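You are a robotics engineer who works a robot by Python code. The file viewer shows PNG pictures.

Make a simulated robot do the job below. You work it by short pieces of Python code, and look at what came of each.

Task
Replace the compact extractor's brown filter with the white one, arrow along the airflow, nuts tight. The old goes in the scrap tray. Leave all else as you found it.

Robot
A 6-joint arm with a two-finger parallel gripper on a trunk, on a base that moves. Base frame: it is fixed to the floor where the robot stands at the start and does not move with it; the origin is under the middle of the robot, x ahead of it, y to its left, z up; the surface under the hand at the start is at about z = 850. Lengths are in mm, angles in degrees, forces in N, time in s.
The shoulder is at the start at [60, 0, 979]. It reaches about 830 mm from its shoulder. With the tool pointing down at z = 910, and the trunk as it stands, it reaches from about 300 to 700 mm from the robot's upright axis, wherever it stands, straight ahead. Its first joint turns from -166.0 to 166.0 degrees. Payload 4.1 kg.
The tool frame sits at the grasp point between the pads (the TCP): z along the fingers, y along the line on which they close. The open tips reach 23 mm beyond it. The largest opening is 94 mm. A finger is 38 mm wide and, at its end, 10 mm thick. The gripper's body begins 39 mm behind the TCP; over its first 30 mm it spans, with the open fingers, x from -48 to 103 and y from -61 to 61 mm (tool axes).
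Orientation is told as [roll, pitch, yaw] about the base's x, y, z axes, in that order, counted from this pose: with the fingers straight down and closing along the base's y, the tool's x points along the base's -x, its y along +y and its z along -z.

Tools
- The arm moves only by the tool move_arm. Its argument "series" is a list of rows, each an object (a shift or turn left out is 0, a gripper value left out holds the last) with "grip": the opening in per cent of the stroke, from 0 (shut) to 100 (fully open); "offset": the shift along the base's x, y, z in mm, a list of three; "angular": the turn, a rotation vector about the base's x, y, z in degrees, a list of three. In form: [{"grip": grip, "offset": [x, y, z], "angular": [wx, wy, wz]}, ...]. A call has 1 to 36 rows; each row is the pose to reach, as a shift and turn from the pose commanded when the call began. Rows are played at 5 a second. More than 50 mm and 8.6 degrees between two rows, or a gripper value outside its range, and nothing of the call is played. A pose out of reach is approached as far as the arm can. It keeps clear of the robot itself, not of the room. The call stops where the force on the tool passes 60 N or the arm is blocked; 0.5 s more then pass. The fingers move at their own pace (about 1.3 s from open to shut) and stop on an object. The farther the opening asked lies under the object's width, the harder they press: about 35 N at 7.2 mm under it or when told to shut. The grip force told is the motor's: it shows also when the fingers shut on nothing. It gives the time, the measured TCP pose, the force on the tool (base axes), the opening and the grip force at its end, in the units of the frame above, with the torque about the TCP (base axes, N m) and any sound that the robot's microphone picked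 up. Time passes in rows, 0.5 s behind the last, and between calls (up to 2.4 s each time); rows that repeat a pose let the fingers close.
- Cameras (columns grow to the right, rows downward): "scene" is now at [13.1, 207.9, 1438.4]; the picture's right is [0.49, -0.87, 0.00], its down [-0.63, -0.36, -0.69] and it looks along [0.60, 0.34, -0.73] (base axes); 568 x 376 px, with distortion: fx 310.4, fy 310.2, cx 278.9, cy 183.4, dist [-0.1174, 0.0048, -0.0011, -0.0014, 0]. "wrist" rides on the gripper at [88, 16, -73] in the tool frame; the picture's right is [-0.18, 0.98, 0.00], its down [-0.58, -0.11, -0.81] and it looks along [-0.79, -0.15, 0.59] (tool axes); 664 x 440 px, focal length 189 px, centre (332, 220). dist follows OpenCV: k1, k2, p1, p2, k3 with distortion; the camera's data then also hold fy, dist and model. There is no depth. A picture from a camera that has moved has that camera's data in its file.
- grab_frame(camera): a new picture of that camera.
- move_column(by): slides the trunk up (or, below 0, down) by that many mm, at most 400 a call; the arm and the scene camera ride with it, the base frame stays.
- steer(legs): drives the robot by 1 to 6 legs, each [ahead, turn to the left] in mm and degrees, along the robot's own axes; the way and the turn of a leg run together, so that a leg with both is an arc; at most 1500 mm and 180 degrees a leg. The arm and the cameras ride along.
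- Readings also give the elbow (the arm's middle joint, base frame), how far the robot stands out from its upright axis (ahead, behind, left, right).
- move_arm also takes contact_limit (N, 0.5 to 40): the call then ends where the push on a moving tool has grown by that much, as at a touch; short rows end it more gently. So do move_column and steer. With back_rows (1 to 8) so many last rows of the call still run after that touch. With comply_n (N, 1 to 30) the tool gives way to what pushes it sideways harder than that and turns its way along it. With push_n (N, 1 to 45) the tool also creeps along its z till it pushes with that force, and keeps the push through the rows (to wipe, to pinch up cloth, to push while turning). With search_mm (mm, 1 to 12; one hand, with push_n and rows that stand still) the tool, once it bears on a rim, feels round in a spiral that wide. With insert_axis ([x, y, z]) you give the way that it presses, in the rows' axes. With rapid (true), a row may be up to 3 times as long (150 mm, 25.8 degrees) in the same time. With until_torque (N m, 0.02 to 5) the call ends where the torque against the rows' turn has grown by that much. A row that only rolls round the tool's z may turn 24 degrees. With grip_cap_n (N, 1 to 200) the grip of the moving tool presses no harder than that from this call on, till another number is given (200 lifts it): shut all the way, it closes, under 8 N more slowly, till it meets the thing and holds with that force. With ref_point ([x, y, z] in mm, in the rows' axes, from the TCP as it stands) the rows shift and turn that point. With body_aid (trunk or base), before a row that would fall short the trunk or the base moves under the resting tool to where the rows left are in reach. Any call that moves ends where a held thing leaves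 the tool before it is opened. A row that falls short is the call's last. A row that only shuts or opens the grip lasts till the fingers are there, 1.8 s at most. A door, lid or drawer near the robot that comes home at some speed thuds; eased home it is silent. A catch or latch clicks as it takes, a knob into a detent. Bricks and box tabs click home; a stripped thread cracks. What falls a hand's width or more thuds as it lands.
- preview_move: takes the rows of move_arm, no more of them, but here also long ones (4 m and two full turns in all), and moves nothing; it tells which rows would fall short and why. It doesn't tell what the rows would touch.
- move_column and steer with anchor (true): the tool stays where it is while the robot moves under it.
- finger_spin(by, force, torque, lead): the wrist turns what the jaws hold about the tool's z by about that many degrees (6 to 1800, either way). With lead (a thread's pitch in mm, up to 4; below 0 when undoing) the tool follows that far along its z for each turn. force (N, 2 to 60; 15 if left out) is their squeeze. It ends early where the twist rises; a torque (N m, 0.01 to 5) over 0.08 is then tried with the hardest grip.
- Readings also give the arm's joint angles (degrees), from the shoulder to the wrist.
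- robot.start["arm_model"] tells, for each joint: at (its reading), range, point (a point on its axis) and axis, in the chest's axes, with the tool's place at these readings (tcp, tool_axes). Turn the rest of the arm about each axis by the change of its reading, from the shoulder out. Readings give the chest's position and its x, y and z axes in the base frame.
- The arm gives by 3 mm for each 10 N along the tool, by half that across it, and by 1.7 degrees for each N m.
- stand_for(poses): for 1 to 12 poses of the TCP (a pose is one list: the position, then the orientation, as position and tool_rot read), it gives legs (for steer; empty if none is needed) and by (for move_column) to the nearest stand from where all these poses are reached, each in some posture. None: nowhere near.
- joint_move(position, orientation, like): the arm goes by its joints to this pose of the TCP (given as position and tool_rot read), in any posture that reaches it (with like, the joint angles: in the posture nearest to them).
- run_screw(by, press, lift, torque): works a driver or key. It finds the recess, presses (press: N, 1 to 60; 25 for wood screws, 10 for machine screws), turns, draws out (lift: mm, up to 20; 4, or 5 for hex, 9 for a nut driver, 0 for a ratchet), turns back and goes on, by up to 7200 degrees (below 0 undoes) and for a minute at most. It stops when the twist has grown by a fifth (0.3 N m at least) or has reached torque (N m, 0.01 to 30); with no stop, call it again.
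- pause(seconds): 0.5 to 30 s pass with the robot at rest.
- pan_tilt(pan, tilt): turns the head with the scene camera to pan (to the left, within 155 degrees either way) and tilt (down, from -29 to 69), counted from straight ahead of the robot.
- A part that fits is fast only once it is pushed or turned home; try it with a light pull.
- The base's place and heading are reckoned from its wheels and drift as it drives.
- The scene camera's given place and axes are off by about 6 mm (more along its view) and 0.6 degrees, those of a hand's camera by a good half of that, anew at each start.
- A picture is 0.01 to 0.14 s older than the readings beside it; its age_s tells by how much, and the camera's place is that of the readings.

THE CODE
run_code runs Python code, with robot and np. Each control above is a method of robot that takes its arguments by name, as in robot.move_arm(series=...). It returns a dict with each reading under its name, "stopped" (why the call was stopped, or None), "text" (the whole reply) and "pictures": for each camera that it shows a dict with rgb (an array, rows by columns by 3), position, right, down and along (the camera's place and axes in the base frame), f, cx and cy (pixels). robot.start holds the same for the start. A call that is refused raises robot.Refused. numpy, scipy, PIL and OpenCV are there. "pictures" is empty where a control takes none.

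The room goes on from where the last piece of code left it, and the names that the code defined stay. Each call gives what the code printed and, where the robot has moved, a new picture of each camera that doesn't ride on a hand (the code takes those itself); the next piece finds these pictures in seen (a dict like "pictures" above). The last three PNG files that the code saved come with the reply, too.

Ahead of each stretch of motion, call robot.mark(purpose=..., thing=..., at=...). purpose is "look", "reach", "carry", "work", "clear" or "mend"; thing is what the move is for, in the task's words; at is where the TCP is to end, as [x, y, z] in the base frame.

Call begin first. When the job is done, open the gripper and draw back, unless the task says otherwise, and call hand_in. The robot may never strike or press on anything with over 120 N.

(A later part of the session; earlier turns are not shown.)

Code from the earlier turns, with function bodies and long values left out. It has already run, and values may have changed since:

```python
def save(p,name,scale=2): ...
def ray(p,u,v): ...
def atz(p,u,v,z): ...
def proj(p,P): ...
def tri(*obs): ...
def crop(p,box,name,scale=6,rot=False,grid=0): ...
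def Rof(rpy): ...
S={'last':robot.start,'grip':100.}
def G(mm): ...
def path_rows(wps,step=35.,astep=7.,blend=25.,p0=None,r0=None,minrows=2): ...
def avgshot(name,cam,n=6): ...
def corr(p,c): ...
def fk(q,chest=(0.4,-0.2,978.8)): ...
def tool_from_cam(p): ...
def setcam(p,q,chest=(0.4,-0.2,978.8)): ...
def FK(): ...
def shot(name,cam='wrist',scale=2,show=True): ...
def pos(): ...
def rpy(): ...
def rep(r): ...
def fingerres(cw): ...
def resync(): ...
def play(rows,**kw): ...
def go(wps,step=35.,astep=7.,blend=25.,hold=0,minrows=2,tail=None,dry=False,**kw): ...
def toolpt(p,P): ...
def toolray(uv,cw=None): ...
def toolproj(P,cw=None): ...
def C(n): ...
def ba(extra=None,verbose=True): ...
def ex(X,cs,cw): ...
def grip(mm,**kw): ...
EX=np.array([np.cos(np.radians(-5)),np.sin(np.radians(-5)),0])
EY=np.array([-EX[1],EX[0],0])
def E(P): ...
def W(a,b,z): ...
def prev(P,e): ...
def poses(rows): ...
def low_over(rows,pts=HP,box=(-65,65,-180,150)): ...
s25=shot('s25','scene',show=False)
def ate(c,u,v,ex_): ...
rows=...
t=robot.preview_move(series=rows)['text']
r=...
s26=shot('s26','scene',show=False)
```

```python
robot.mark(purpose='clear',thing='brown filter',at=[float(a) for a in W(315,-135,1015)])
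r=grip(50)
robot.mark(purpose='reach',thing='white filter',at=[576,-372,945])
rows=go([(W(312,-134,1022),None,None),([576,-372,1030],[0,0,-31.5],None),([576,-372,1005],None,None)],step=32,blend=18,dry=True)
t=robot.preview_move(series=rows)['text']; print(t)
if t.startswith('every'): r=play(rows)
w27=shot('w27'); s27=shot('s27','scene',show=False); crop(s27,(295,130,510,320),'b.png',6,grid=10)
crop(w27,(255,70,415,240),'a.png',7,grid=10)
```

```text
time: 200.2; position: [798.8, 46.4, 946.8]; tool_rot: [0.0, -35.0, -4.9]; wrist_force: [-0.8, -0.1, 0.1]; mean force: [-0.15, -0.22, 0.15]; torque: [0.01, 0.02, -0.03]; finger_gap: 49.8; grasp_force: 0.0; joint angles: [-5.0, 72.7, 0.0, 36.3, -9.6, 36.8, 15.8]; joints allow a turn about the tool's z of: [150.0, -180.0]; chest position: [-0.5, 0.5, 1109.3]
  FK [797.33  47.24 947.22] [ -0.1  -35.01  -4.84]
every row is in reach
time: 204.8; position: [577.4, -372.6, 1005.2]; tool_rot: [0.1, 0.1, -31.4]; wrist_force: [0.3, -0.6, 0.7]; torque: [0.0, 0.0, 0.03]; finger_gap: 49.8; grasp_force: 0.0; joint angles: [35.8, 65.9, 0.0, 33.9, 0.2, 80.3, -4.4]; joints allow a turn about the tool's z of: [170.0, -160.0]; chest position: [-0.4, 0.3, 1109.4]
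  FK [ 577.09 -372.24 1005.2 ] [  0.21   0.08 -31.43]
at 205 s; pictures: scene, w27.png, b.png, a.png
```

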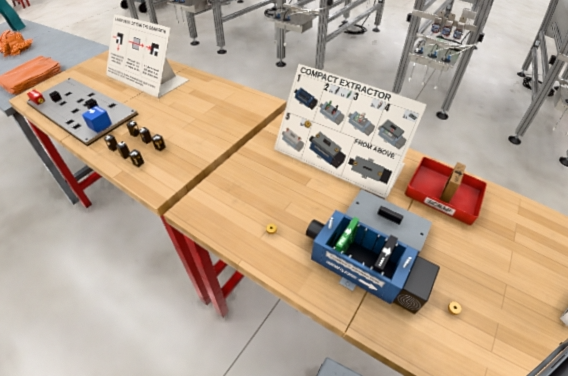

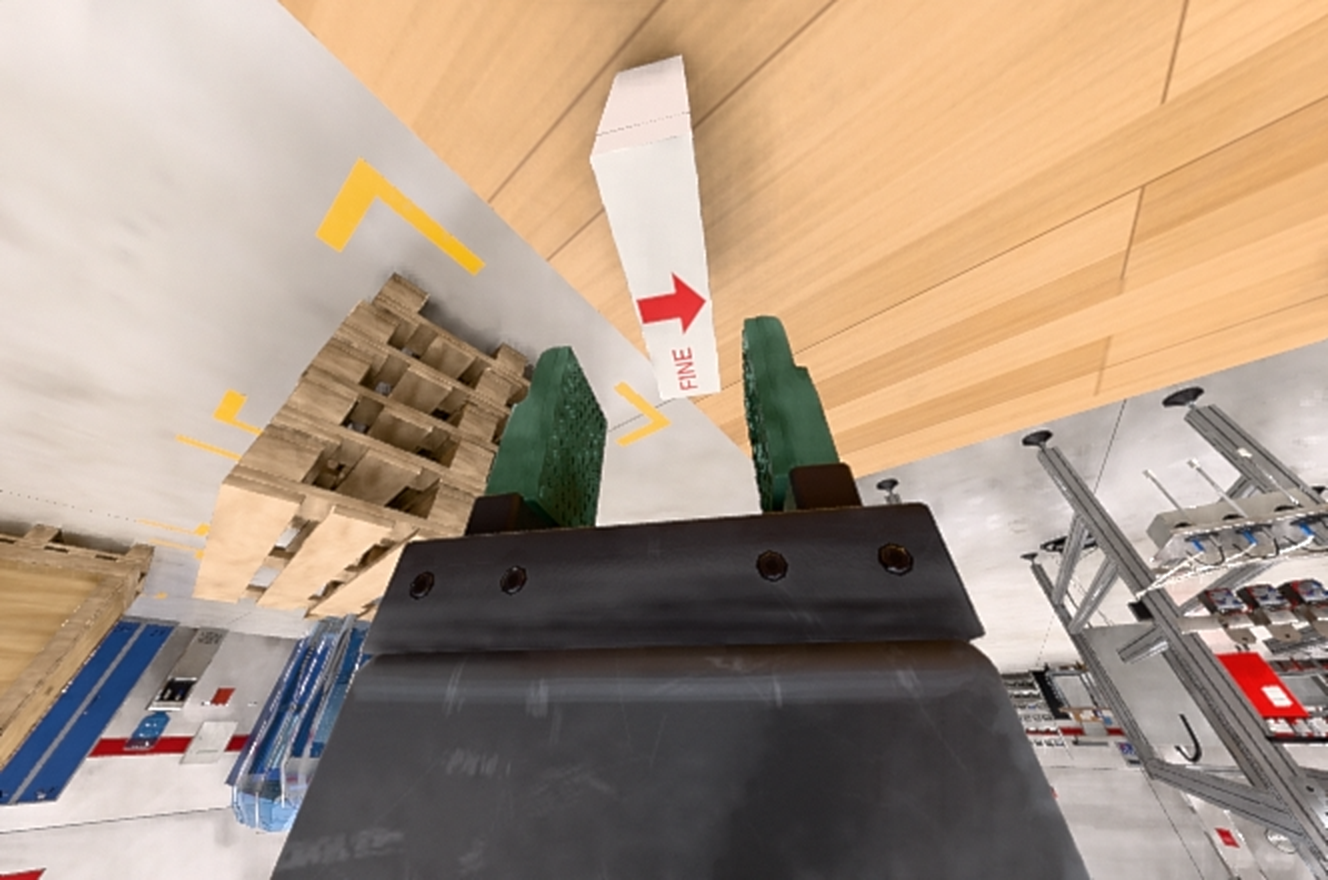

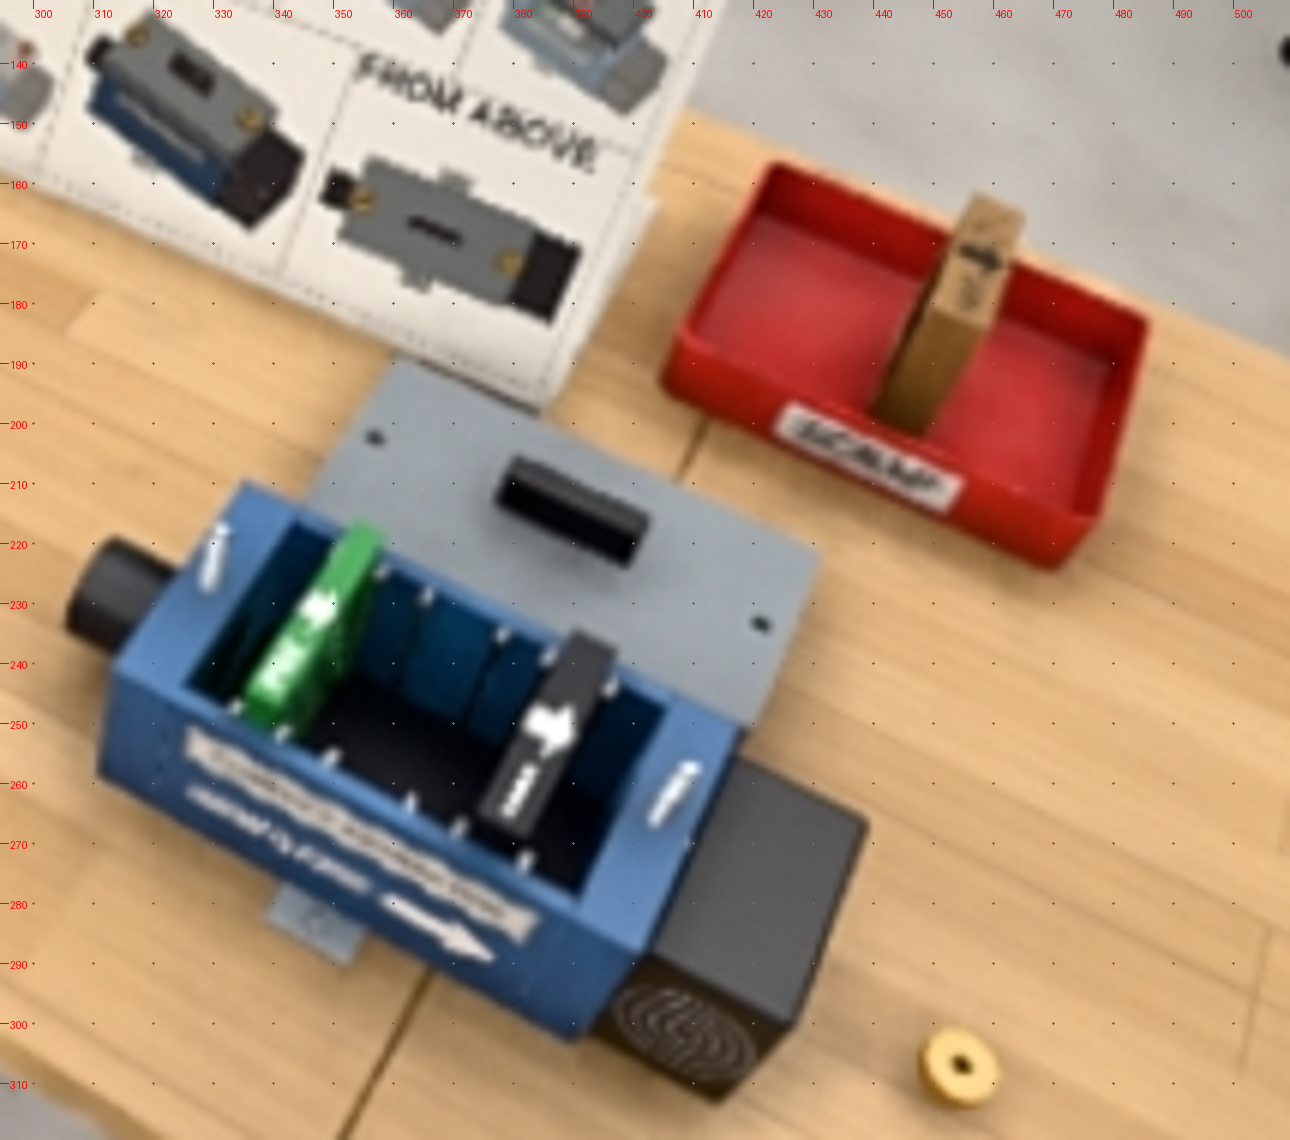

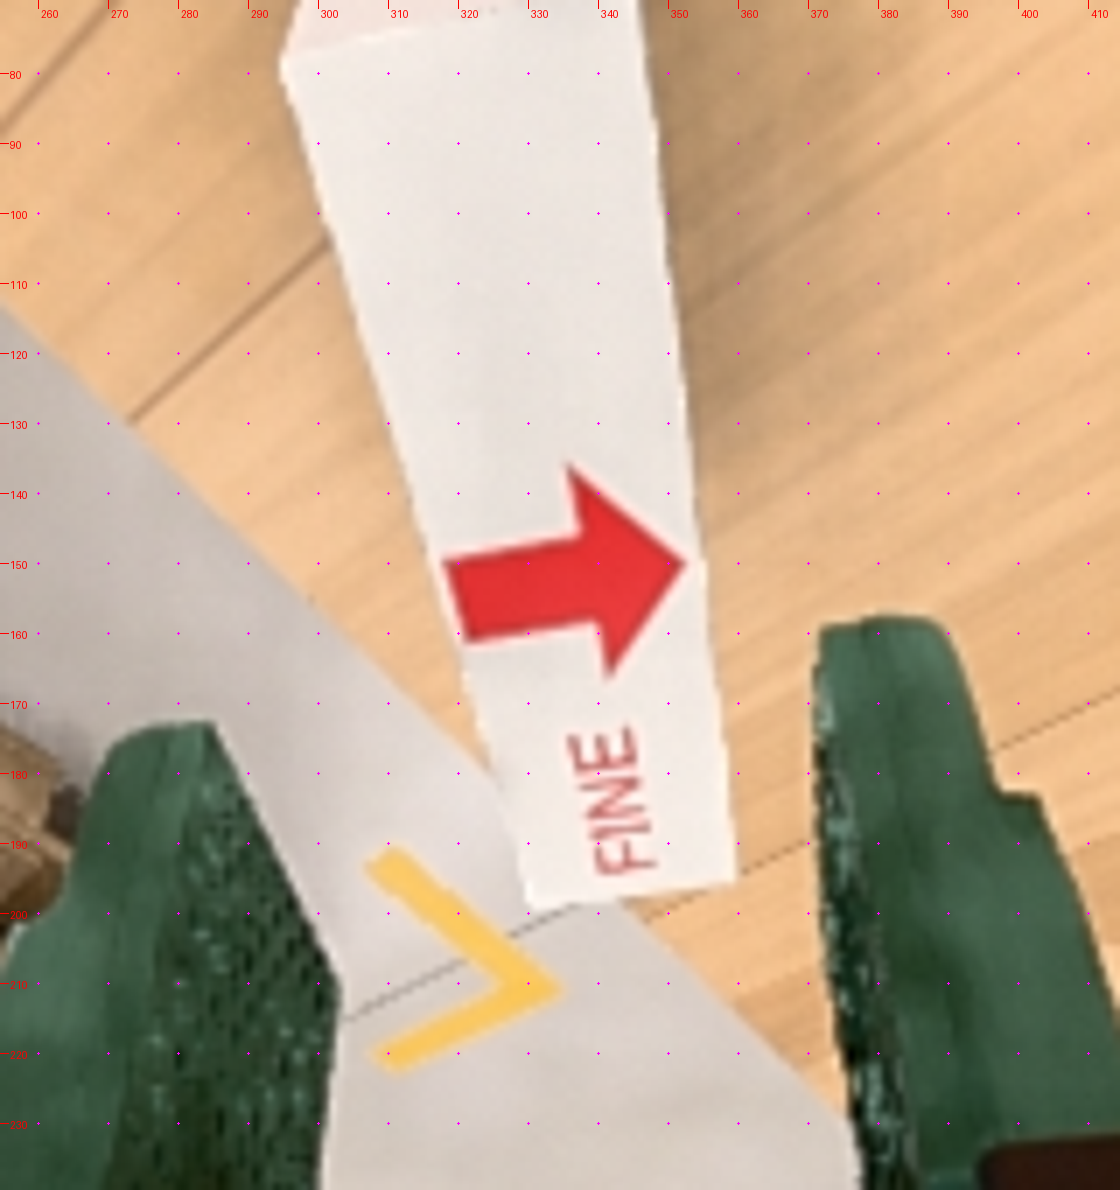

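```python
crop(w27,(280,15,360,95),'a.png',10,grid=10)
c=C('w27')
cs=[(294.5,78),(345.7,65.5),(359.8,195.3),(330,199.5)]
for z in(946,948,950):
    Q=np.array([atz(c,u,v,z) for u,v in cs]); a=(Q[2]+Q[3]-Q[0]-Q[1])/2
    print(z,Q.mean(0),np.linalg.norm(a),np.degrees(np.arctan2(a[1],a[0])),np.linalg.norm(Q[1]-Q[0]),np.linalg.norm(Q[2]-Q[3]),Q[:2,:2].ravel(),'arrow tip',atz(c,352.5,150,z))
print(atz(c,307.5,36.5,850),atz(c,340.5,27,850))
```

```text
946 [ 576.9  -368.51  946.  ] 101.4941612370214 -31.222654827322966 28.75293642946104 29.19998997127383 [ 526.12 -354.54  540.9  -329.87] arrow tip [ 583.93 -357.88  946.  ]
948 [ 575.87 -367.64  948.  ] 99.8853724652272 -31.222654827323005 28.297172268054677 28.73713954293644 [ 525.89 -353.89  540.43 -329.61] arrow tip [ 582.79 -357.17  948.  ]
950 [ 574.83 -366.77  950.  ] 98.27658369343305 -31.222654827323012 27.84140810664832 28.27428911459921 [ 525.66 -353.24  539.97 -329.35] arrow tip [ 581.64 -356.47  950.  ]
[ 525.79 -354.13  850.  ] [ 540.3 -329.5  850. ]
at 205 s; pictures: a.png
```

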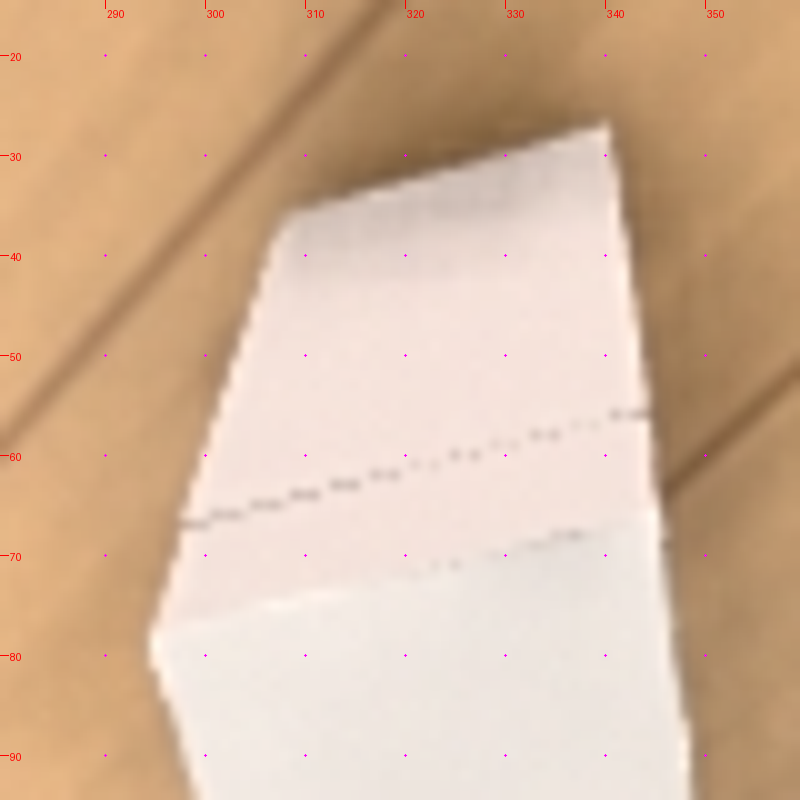

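```python
S['cmd']=S['cmd']+[1.0,-0.5,0]
r=go([([575.7,-367.5,975],[0,0,-31.2],None),([575.7,-367.5,946],None,None)],step=12,blend=8)
w28=shot('w28',show=False)
r=grip(0,grip_cap_n=25)
w29=shot('w29',show=False); crop(w29,(255,20,415,270),'a.png',5,grid=10)
for P in([50,-14,-2],[50,14,-2],[-50,14,-2],[-50,-14,-2],[50,-14,96],[50,14,96]): print(P,toolproj(P))
```

```text
time: 206.6; position: [576.9, -367.6, 946.8]; tool_rot: [0.1, 0.0, -31.4]; wrist_force: [-0.5, -0.3, -0.2]; torque: [-0.04, -0.02, 0.03]; finger_gap: 49.8; grasp_force: 0.1; joint angles: [35.5, 68.0, 0.0, 39.9, 0.2, 72.1, -4.2]; joints allow a turn about the tool's z of: [170.0, -160.0]; chest position: [-0.6, 0.4, 1109.4]
  FK [ 576.49 -367.78  946.73] [  0.19  -0.02 -31.36]
time: 208.5; position: [577.0, -367.7, 946.6]; tool_rot: [0.1, 0.1, -31.4]; wrist_force: [-0.2, 0.3, -0.2]; mean force: [0.07, 0.11, 0.11]; torque: [0.0, 0.01, 0.02]; finger_gap: 27.3; grasp_force: 20.9; joint angles: [35.5, 68.1, 0.0, 39.8, 0.2, 72.2, -4.2]; joints allow a turn about the tool's z of: [170.0, -160.0]; chest position: [-0.5, 0.4, 1109.4]
  FK [ 576.46 -367.68  946.2 ] [  0.2    0.08 -31.36]
[50, -14, -2] [271.9  146.51]
[50, 14, -2] [345.19 133.5 ]
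[-50, 14, -2] [361.87 254.83]
[-50, -14, -2] [326.6  257.62]
[50, -14, 96] [298.98  63.65]
[50, 14, 96] [339.41  53.85]
at 209 s; pictures: scene, a.png
```

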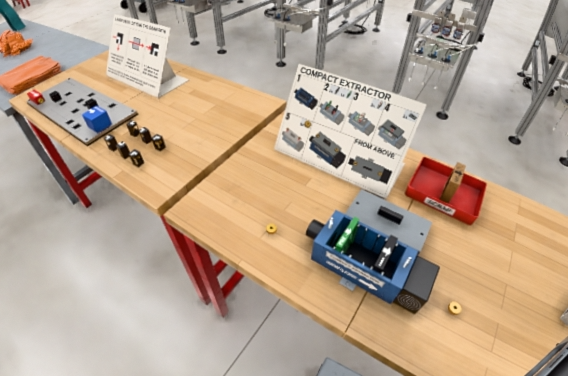

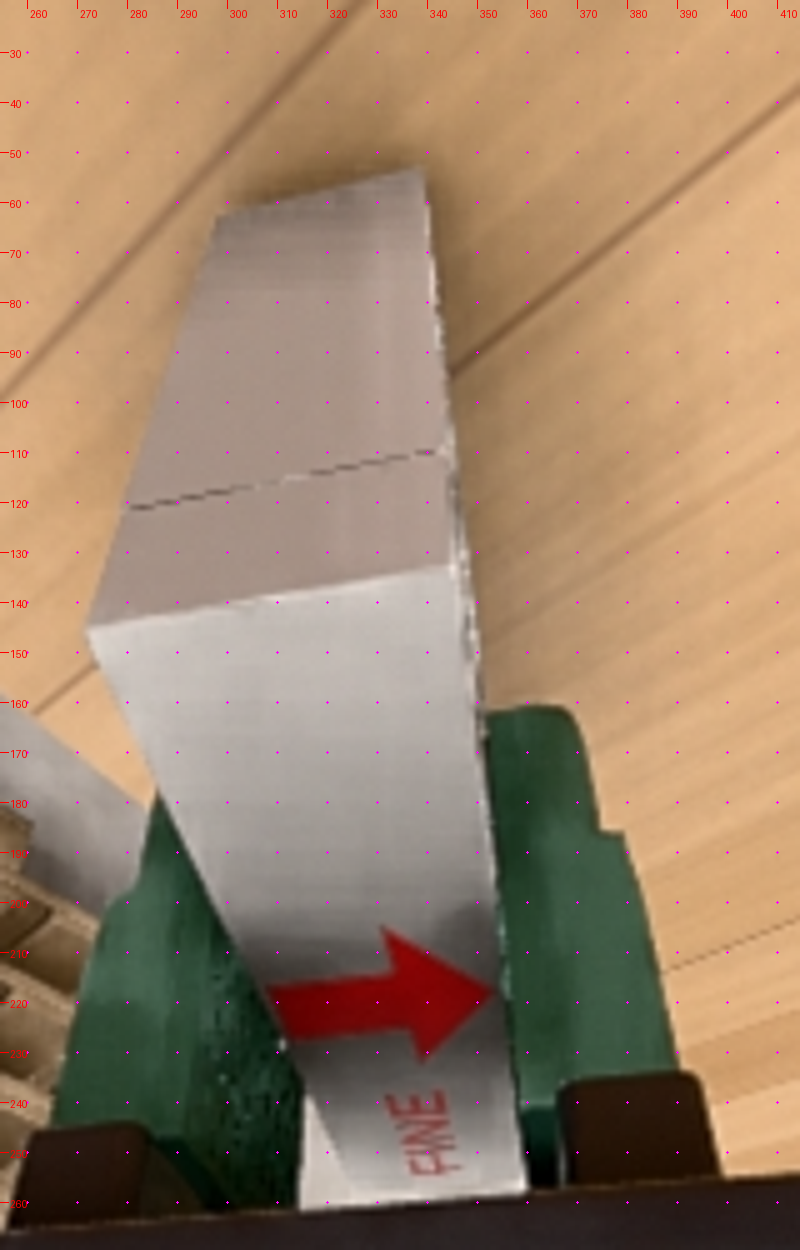

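```python
robot.mark(purpose='carry',thing='white filter',at=[float(a) for a in W(-0.5,3.7,958)])
rows=go([([572,-364,985],None,None),([480,-70,1098],[0,0,82],None),(W(-0.6,3.7,1098),[0,0,175],None),(W(-0.6,3.7,1046),None,None)],step=30,astep=7.8,blend=15,dry=True)
print(len(rows),rows[-1],max(np.linalg.norm(np.diff([x['angular'] for x in rows],axis=0),axis=1)))
FP=np.array([[x,y,96] for x in np.linspace(-50,50,5) for y in(-14,14)],float); print(low_over(rows,FP))
t=robot.preview_move(series=rows)['text']; print(t)
if t.startswith('every'): r=play(rows)
w30=shot('w30'); s30=shot('s30','scene',show=False); crop(s30,(295,170,445,320),'b.png',7,grid=10)
crop(w30,(255,15,395,135),'a.png',9,grid=10); print(E(pos()))
```

```text
31 {'offset': [-124.77524057068877, 583.538213828588, 100.0], 'angular': [0.0, 0.0, 206.2]} 7.794783088620541
[None, None, None, None, None, None, None, None, None, None, None, None, None, None, None, None, None, None, 1002, 1002, 1002, 1002, 1002, 1002, 1002, 1002, 1002, 1002, 987, 962, 950]
every row is in reach
time: 215.3; position: [451.5, 217.0, 1046.0]; tool_rot: [0.2, 0.0, 175.2]; wrist_force: [-0.7, 1.0, -1.1]; torque: [0.0, 0.01, -0.04]; finger_gap: 27.3; grasp_force: 20.7; joint angles: [-29.0, 22.0, 0.0, 102.8, -0.2, 55.4, -146.0]; joints allow a turn about the tool's z of: [310.0, -20.0]; chest position: [-0.4, 0.6, 1109.4]
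  FK [ 450.97  216.88 1045.88] [  0.24  -0.07 175.12]
[  -0.63    4.55 1045.88]
at 215 s; pictures: scene, w30.png, b.png, a.png
```

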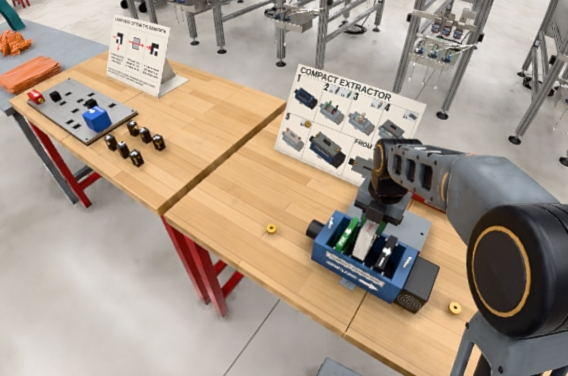

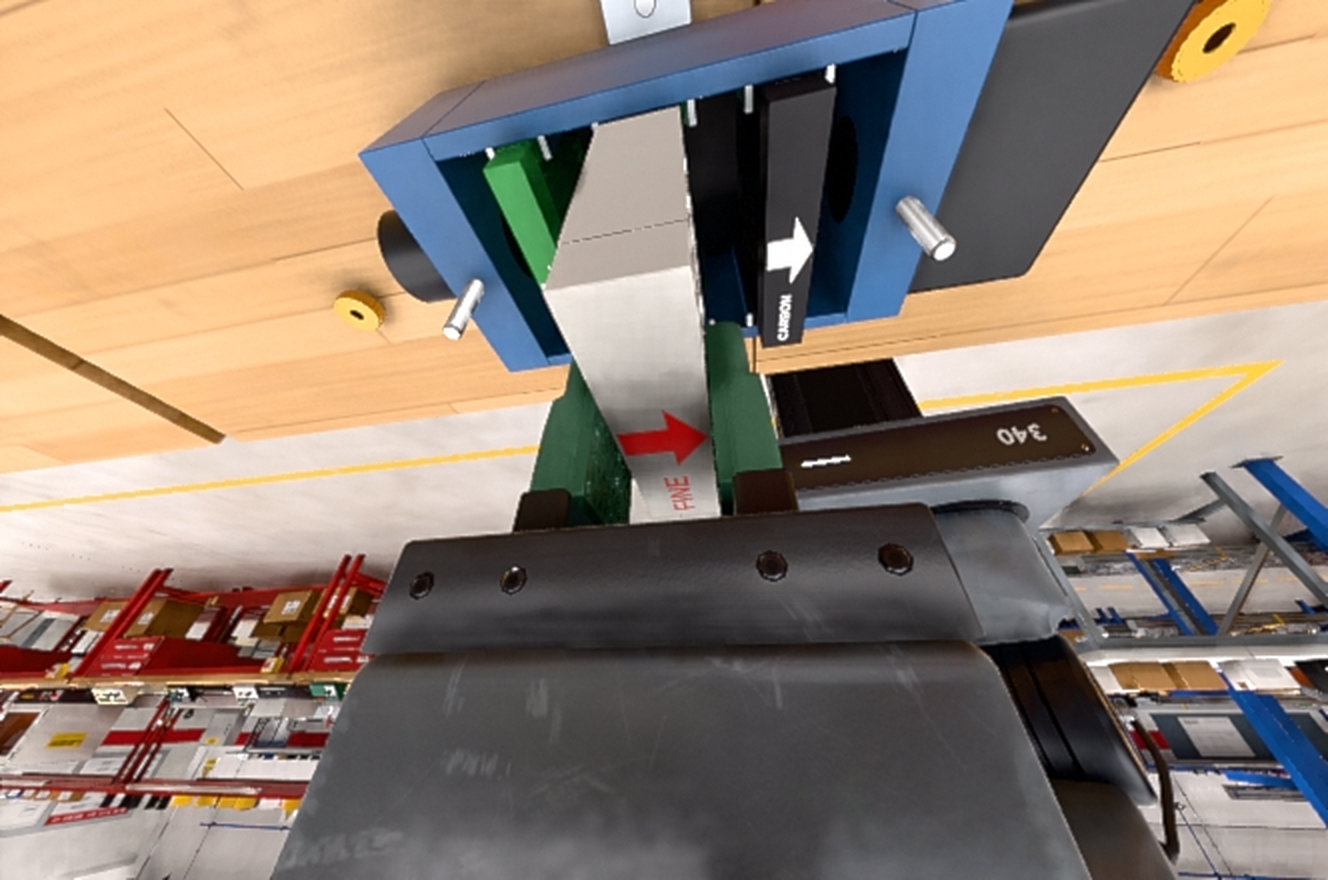

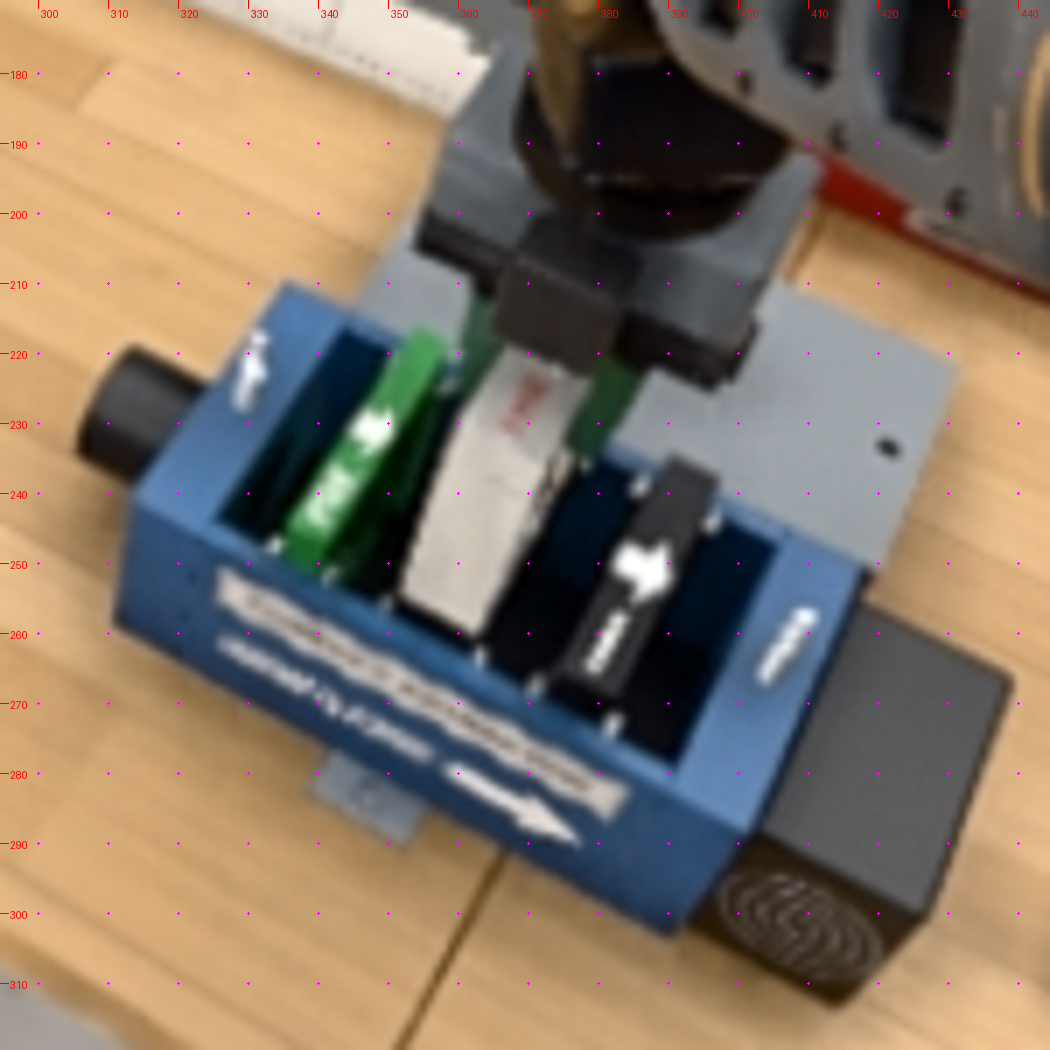

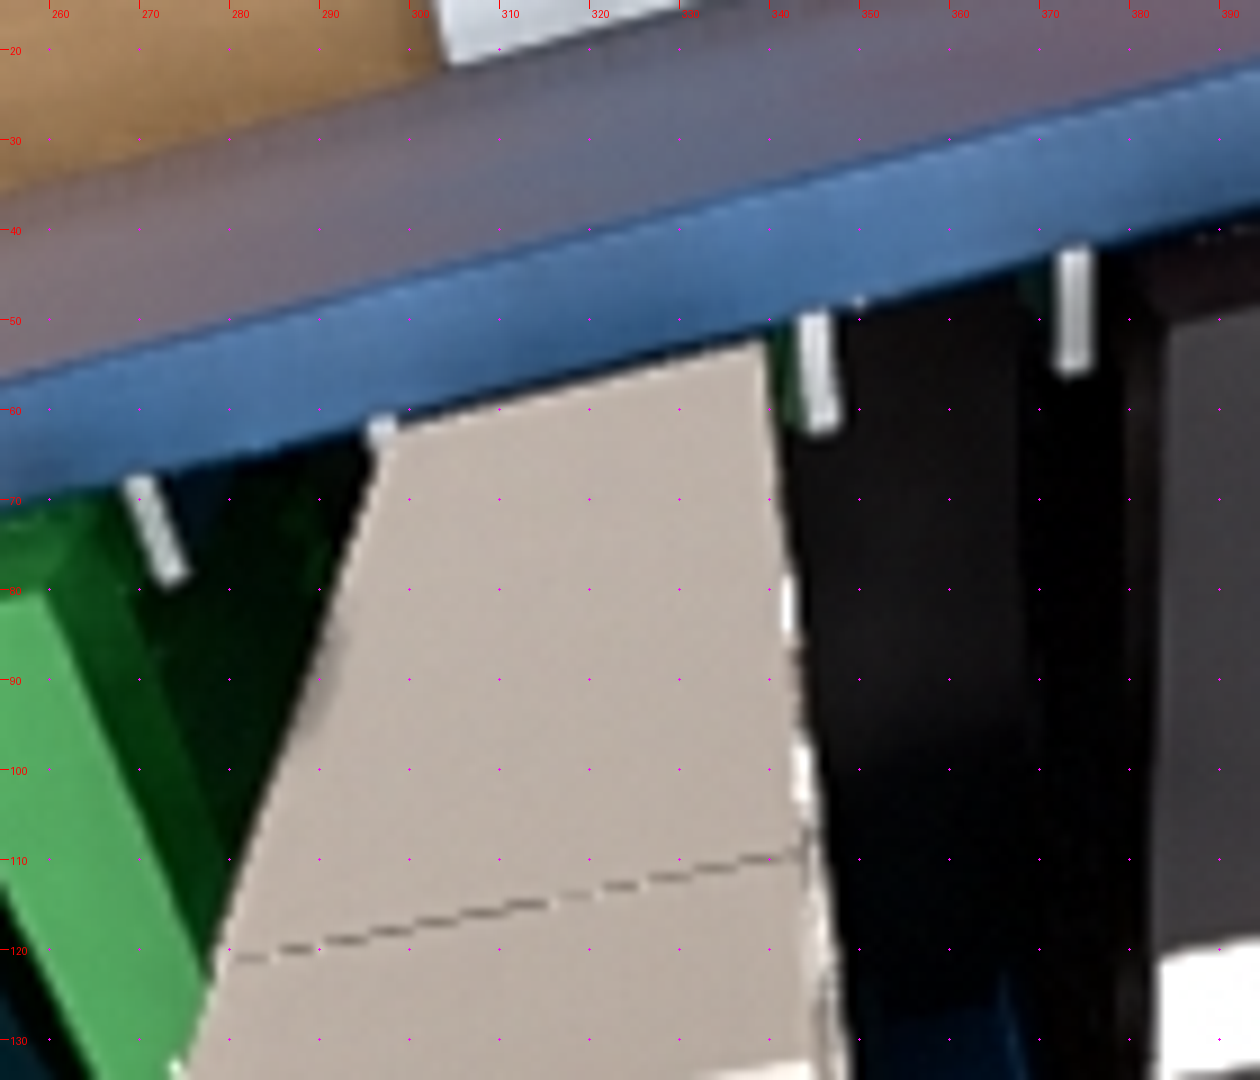

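```python
c=C('w30'); zb=pos()[2]-96.3
print('filter bottom far corners',E(atz(c,298,62.6,zb)),E(atz(c,339.5,52.3,zb)))
for z in(939,940):
    print(z,'ribs',[E(atz(c,u,v,z))[:2] for u,v in[(298.6,60.3),(343,49.5),(344,62.8)]],'wall',[E(atz(c,u,v,z))[:2] for u,v in[(320,55),(219,80),(453.5,23),(320,40.5)]])
    print('corners',[E(atz(c,u,v,z))[:2] for u,v in[(179,76.5),(255,185.5),(449,157)]], 'inner near',[E(atz(c,u,v,z))[:2] for u,v in[(273,178.5),(423.5,156)]])
print('studs',E(atz(c,470.5,124.5,977)),E(atz(c,225.7,165.5,977)))
```

```text
filter bottom far corners [ 49.86  18.76 949.58] [ 49.99  -9.92 949.58]
939 ribs [array([48.69, 19.85]), array([ 48.68, -12.46]), array([ 41.26, -12.17])] wall [array([48.74,  3.98]), array([48.51, 84.13]), array([ 48.48, -84.  ]), array([56.12,  2.21])]
corners [array([ 56.11, 112.6 ]), array([-58.68, 112.79]), array([ -58.84, -112.15])] inner near [array([-52.17,  85.9 ]), array([-52.49, -85.02])]
940 ribs [array([48.9 , 19.67]), array([ 48.9 , -12.46]), array([ 41.51, -12.17])] wall [array([48.95,  3.89]), array([48.72, 83.58]), array([ 48.7 , -83.58]), array([56.29,  2.13])]
corners [array([ 56.28, 111.89]), array([-57.85, 112.08]), array([ -58.01, -111.57])] inner near [array([-51.38,  85.34]), array([-51.69, -84.59])]
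studs [ -0.65 -96.88 977.  ] [ -0.47  98.74 977.  ]
at 215 s; pictures: none, as the robot has not moved
```

```python
r=go([(W(-1.9,3.0,1041),None,None),(W(-1.9,3.0,1024),None,None)],step=3,blend=1,contact_limit=3)
print(E(pos()))
if not r['stopped']:
    r=go([(W(-1.3,3.0,953),None,None)],step=5,contact_limit=6); print(E(pos()))
w31=shot('w31'); crop(w31,(255,15,395,175),'a.png',7,grid=10)
```

```text
time: 217.0; position: [449.3, 214.5, 1035.0]; tool_rot: [0.1, -0.1, 175.2]; wrist_force: [-0.5, 0.5, -0.3]; torque: [0.01, 0.04, 0.0]; finger_gap: 27.3; grasp_force: 21.6; joint angles: [-28.9, 22.7, 0.0, 103.8, -0.1, 53.6, -146.2]; joints allow a turn about the tool's z of: [310.0, -20.0]; chest position: [-0.6, 0.5, 1109.4]; stopped in row 6: the force on the tool changed by as much as was asked; the commanded pose now lies on the row's line, as far along as the tool got
  FK [ 449.9   215.71 1035.27] [  0.11  -0.03 175.17]
[  -1.6     3.28 1035.27]
at 217 s; pictures: scene, w31.png, a.png
```

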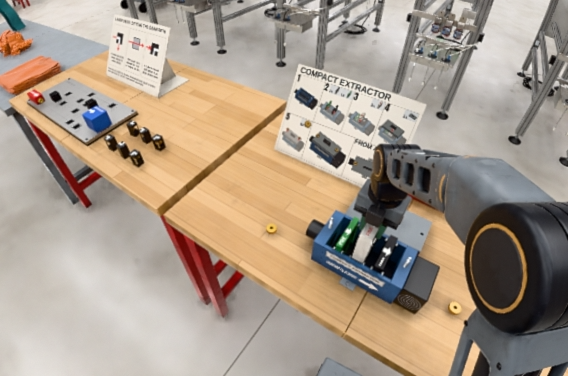

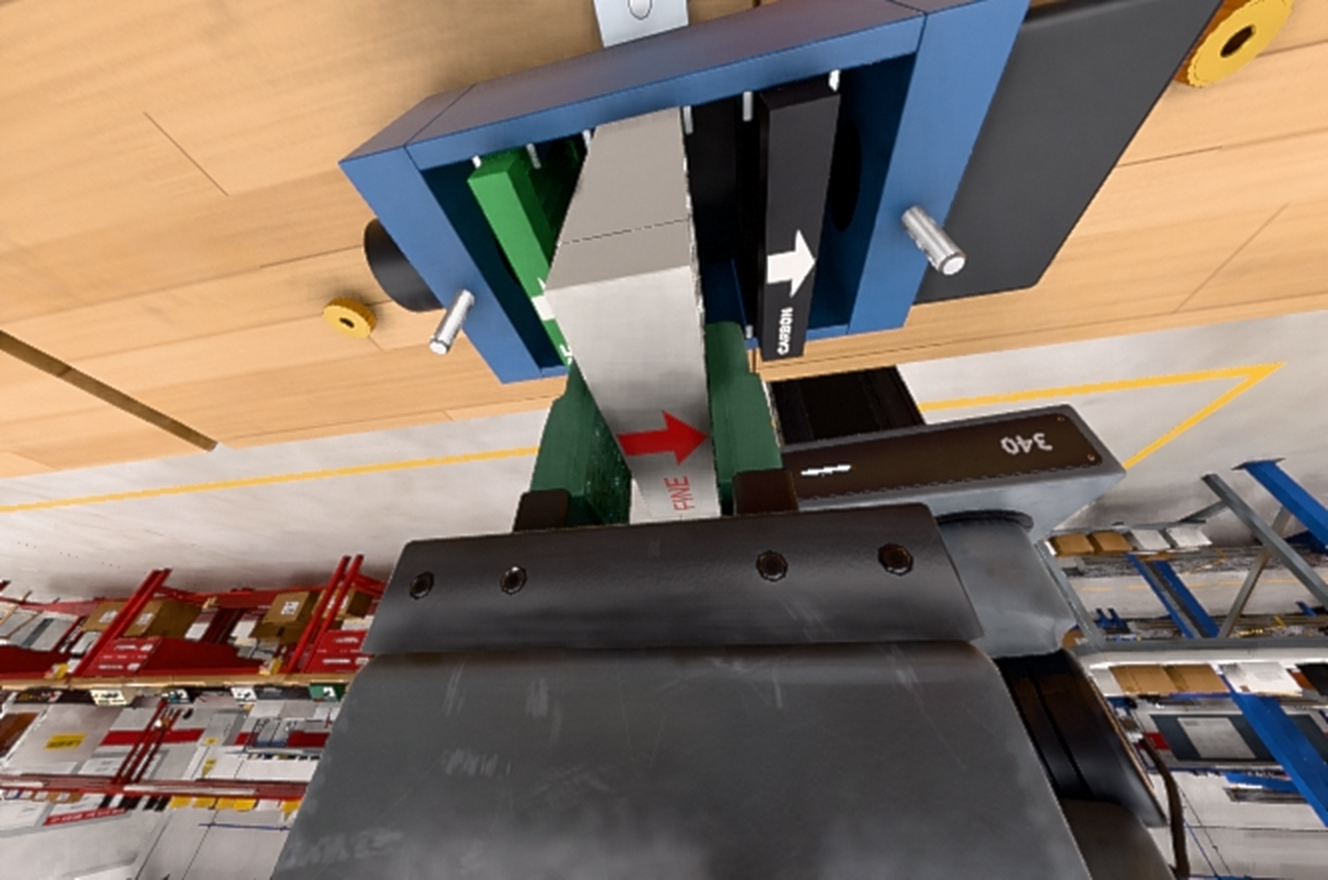

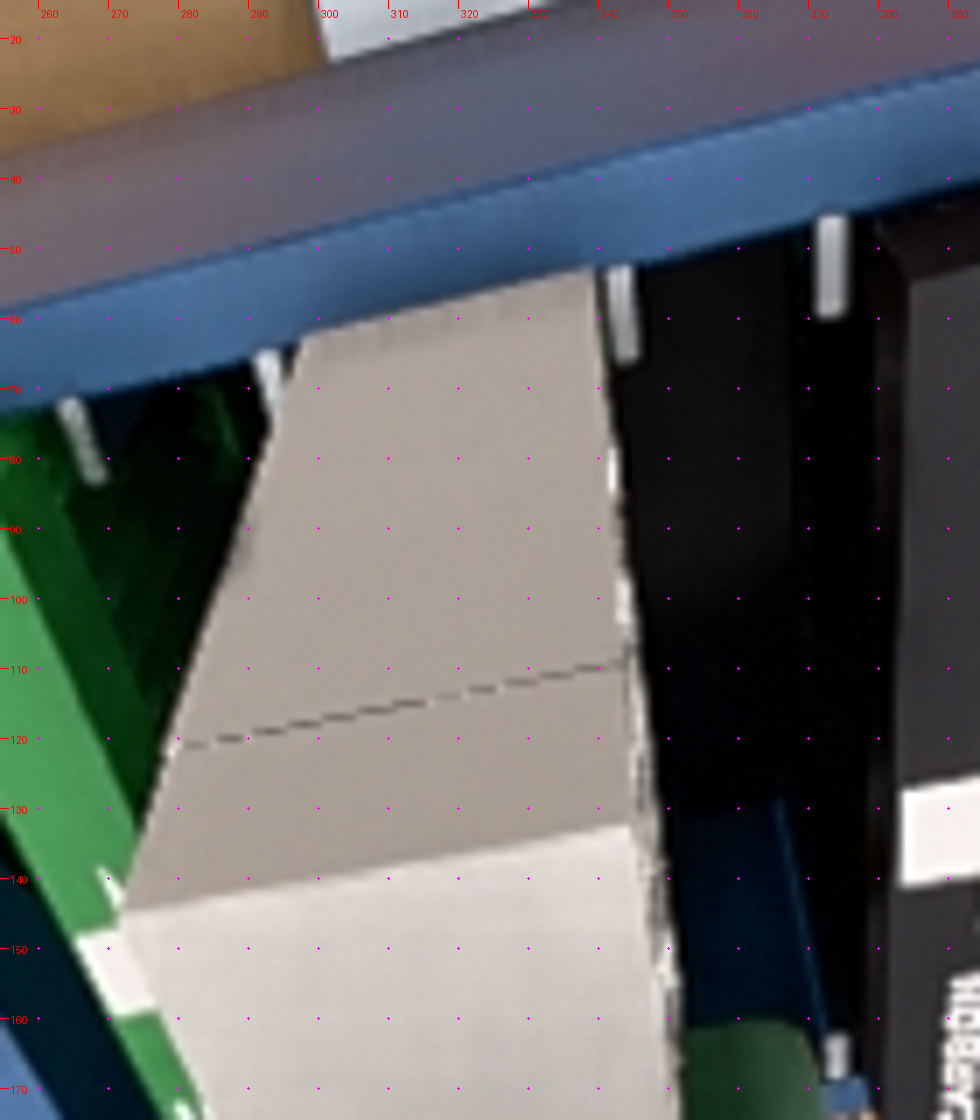

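```python
p=S['cmd']-1.15*EX+0.3*EY
r=go([(p+[0,0,0.8],None,None),(p+[0,0,-9],None,None)],step=1.5,blend=0.1,contact_limit=4)
print(E(pos()))
if not r['stopped']:
    r=go([([p[0],p[1],953],None,None)],step=5,contact_limit=7); print(E(pos()))
w32=shot('w32'); crop(w32,(255,15,395,175),'a.png',7,grid=10)
```

```text
time: 219.0; position: [448.4, 215.8, 1026.0]; tool_rot: [0.1, -0.1, 175.2]; wrist_force: [-0.2, 0.9, -0.9]; torque: [0.07, -0.03, 0.03]; finger_gap: 27.3; grasp_force: 20.8; joint angles: [-29.0, 23.3, 0.0, 104.6, -0.1, 52.2, -146.0]; joints allow a turn about the tool's z of: [310.0, -20.0]; chest position: [-0.4, 0.6, 1109.3]
  FK [ 448.48  215.81 1026.45] [  0.11  -0.03 175.07]
[  -3.01    3.26 1026.45]
time: 223.1; position: [449.2, 216.8, 955.6]; tool_rot: [0.2, 0.0, 175.2]; wrist_force: [-1.5, 0.3, 0.9]; torque: [0.03, -0.04, 0.0]; finger_gap: 27.3; grasp_force: 20.7; joint angles: [-29.0, 31.0, 0.0, 106.7, -0.2, 42.4, -145.9]; joints allow a turn about the tool's z of: [310.0, -20.0]; chest position: [-0.6, 0.6, 1109.3]; stopped in row 17: the force on the tool changed by as much as was asked; the commanded pose now lies on the row's line, as far along as the tool got
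  FK [448.82 215.92 956.57] [  0.16   0.   175.05]
[ -2.68   3.4  956.57]
at 223 s; pictures: scene, w32.png, a.png
```

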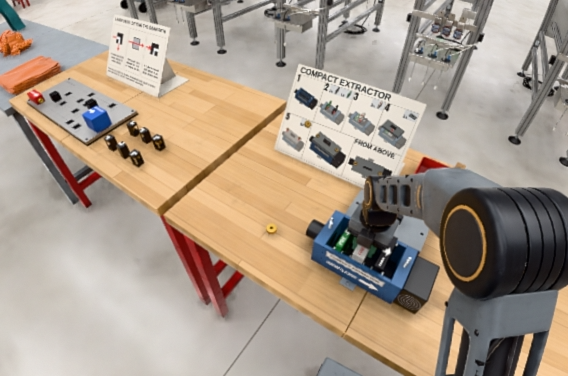

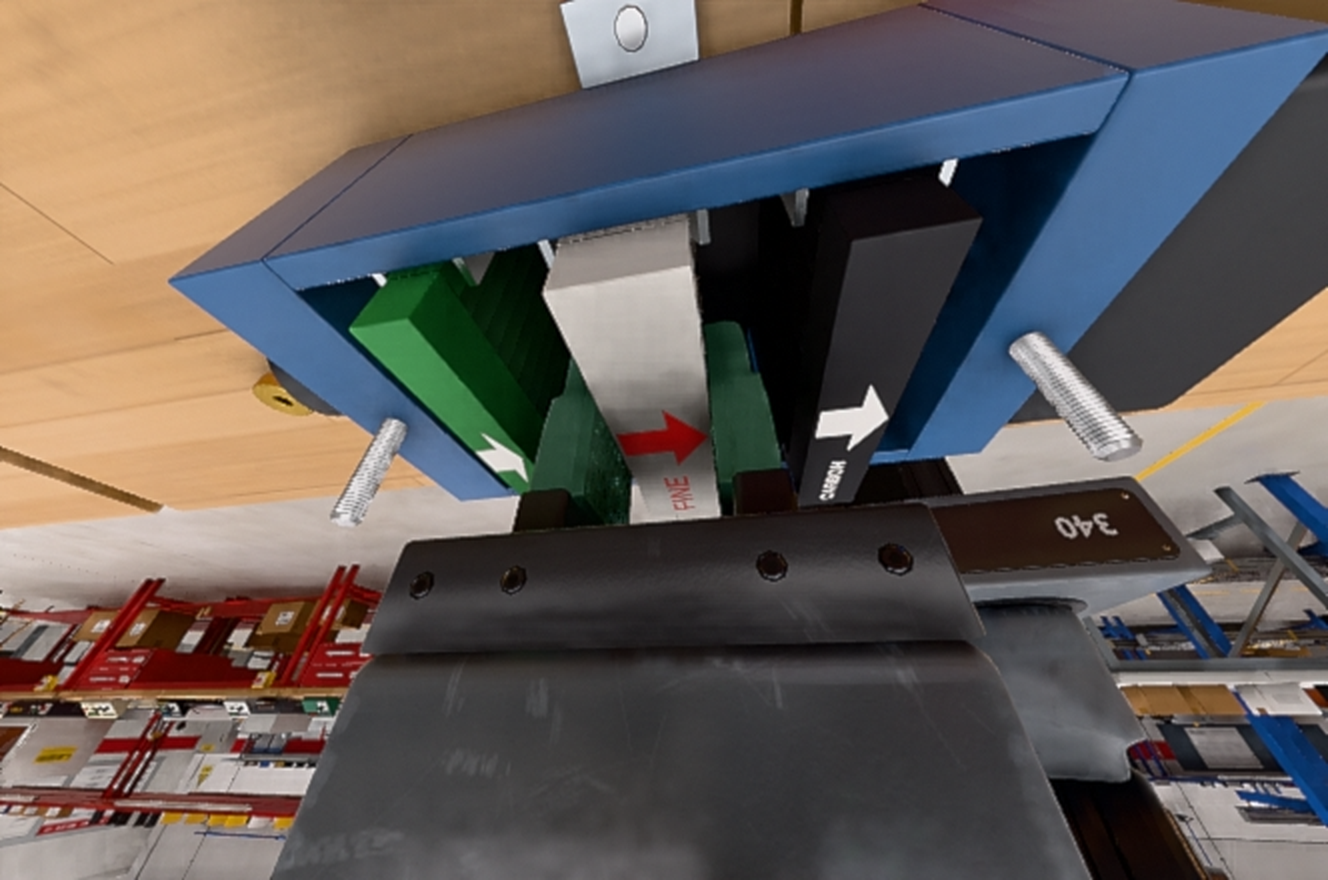

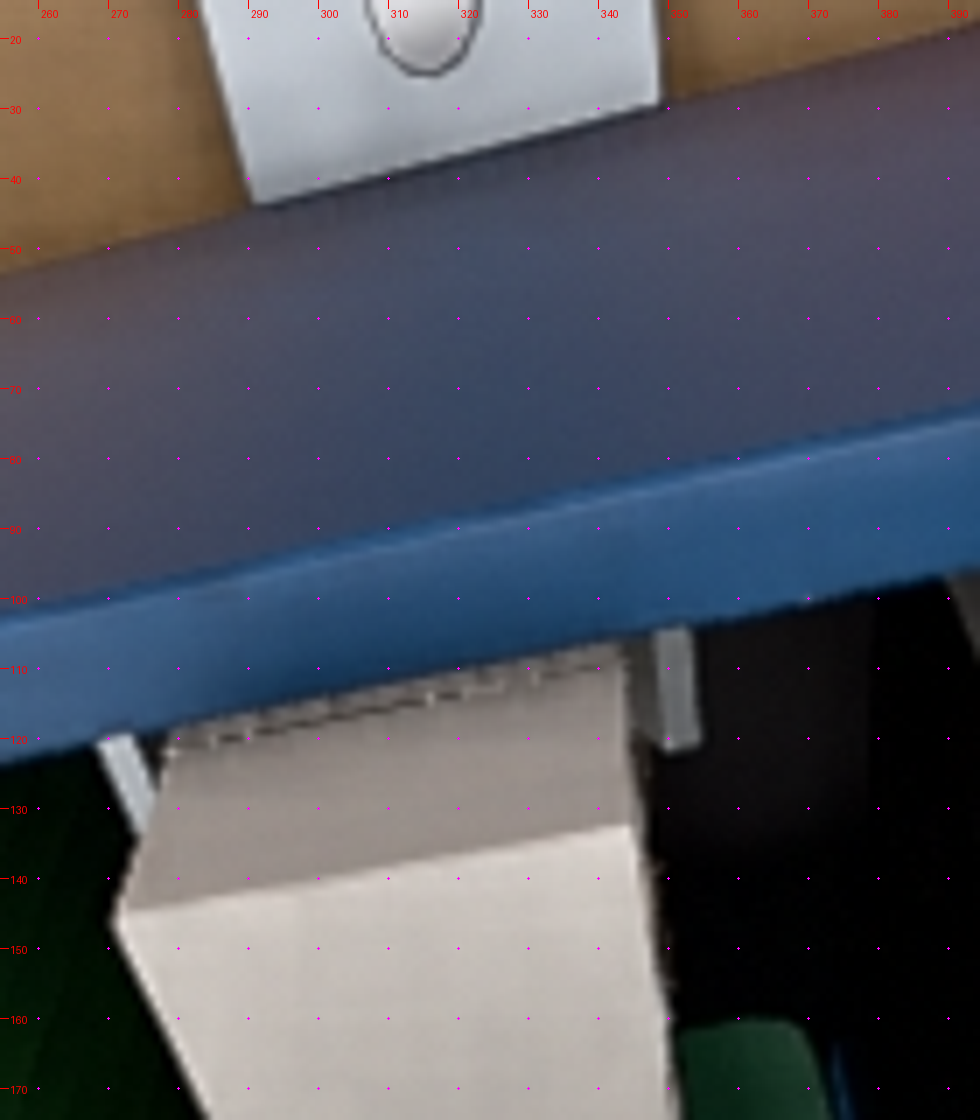

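```python
robot.mark(purpose='clear',thing='white filter',at=[float(S['cmd'][0]),float(S['cmd'][1]),1030])
r=grip(40)
p=S['cmd'].copy()
robot.mark(purpose='reach',thing='lid handle',at=[615.2,185,901])
r=go([([p[0],p[1],1030],None,None),([614.3,185.6,1031.5],[-0.2,0.12,85.1],None)],step=28,astep=7.5,blend=18)
w33=shot('w33'); s33=shot('s33','scene',show=False); crop(s33,(295,185,445,320),'b.png',8,grid=10)
print(proj(C('w33'),[615.2,185,902]))
```

```text
time: 223.8; position: [449.6, 214.4, 957.1]; tool_rot: [0.2, 0.0, 175.2]; wrist_force: [-0.3, -0.6, 0.3]; mean force: [-0.64, 0.52, 0.37]; torque: [0.01, 0.01, -0.04]; finger_gap: 40.7; grasp_force: 0.1; joint angles: [-28.9, 31.0, 0.0, 106.7, -0.2, 42.3, -146.1]; joints allow a turn about the tool's z of: [310.0, -20.0]; chest position: [-0.5, 0.6, 1109.3]
  FK [449.57 215.39 956.57] [  0.1    0.08 175.15]
time: 227.6; position: [614.4, 186.1, 1030.5]; tool_rot: [-0.4, 0.0, 84.9]; wrist_force: [0.3, -1.0, -0.6]; torque: [0.01, 0.03, 0.01]; finger_gap: 40.7; grasp_force: 0.1; joint angles: [-18.5, 47.6, 0.0, 63.1, -0.2, 69.0, -66.3]; joints allow a turn about the tool's z of: [230.0, -100.0]; chest position: [-0.6, 0.5, 1109.4]
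  FK [ 613.22  185.12 1031.06] [-0.36  0.04 84.88]
[331.33 112.61]
at 228 s; pictures: scene, w33.png, b.png
```

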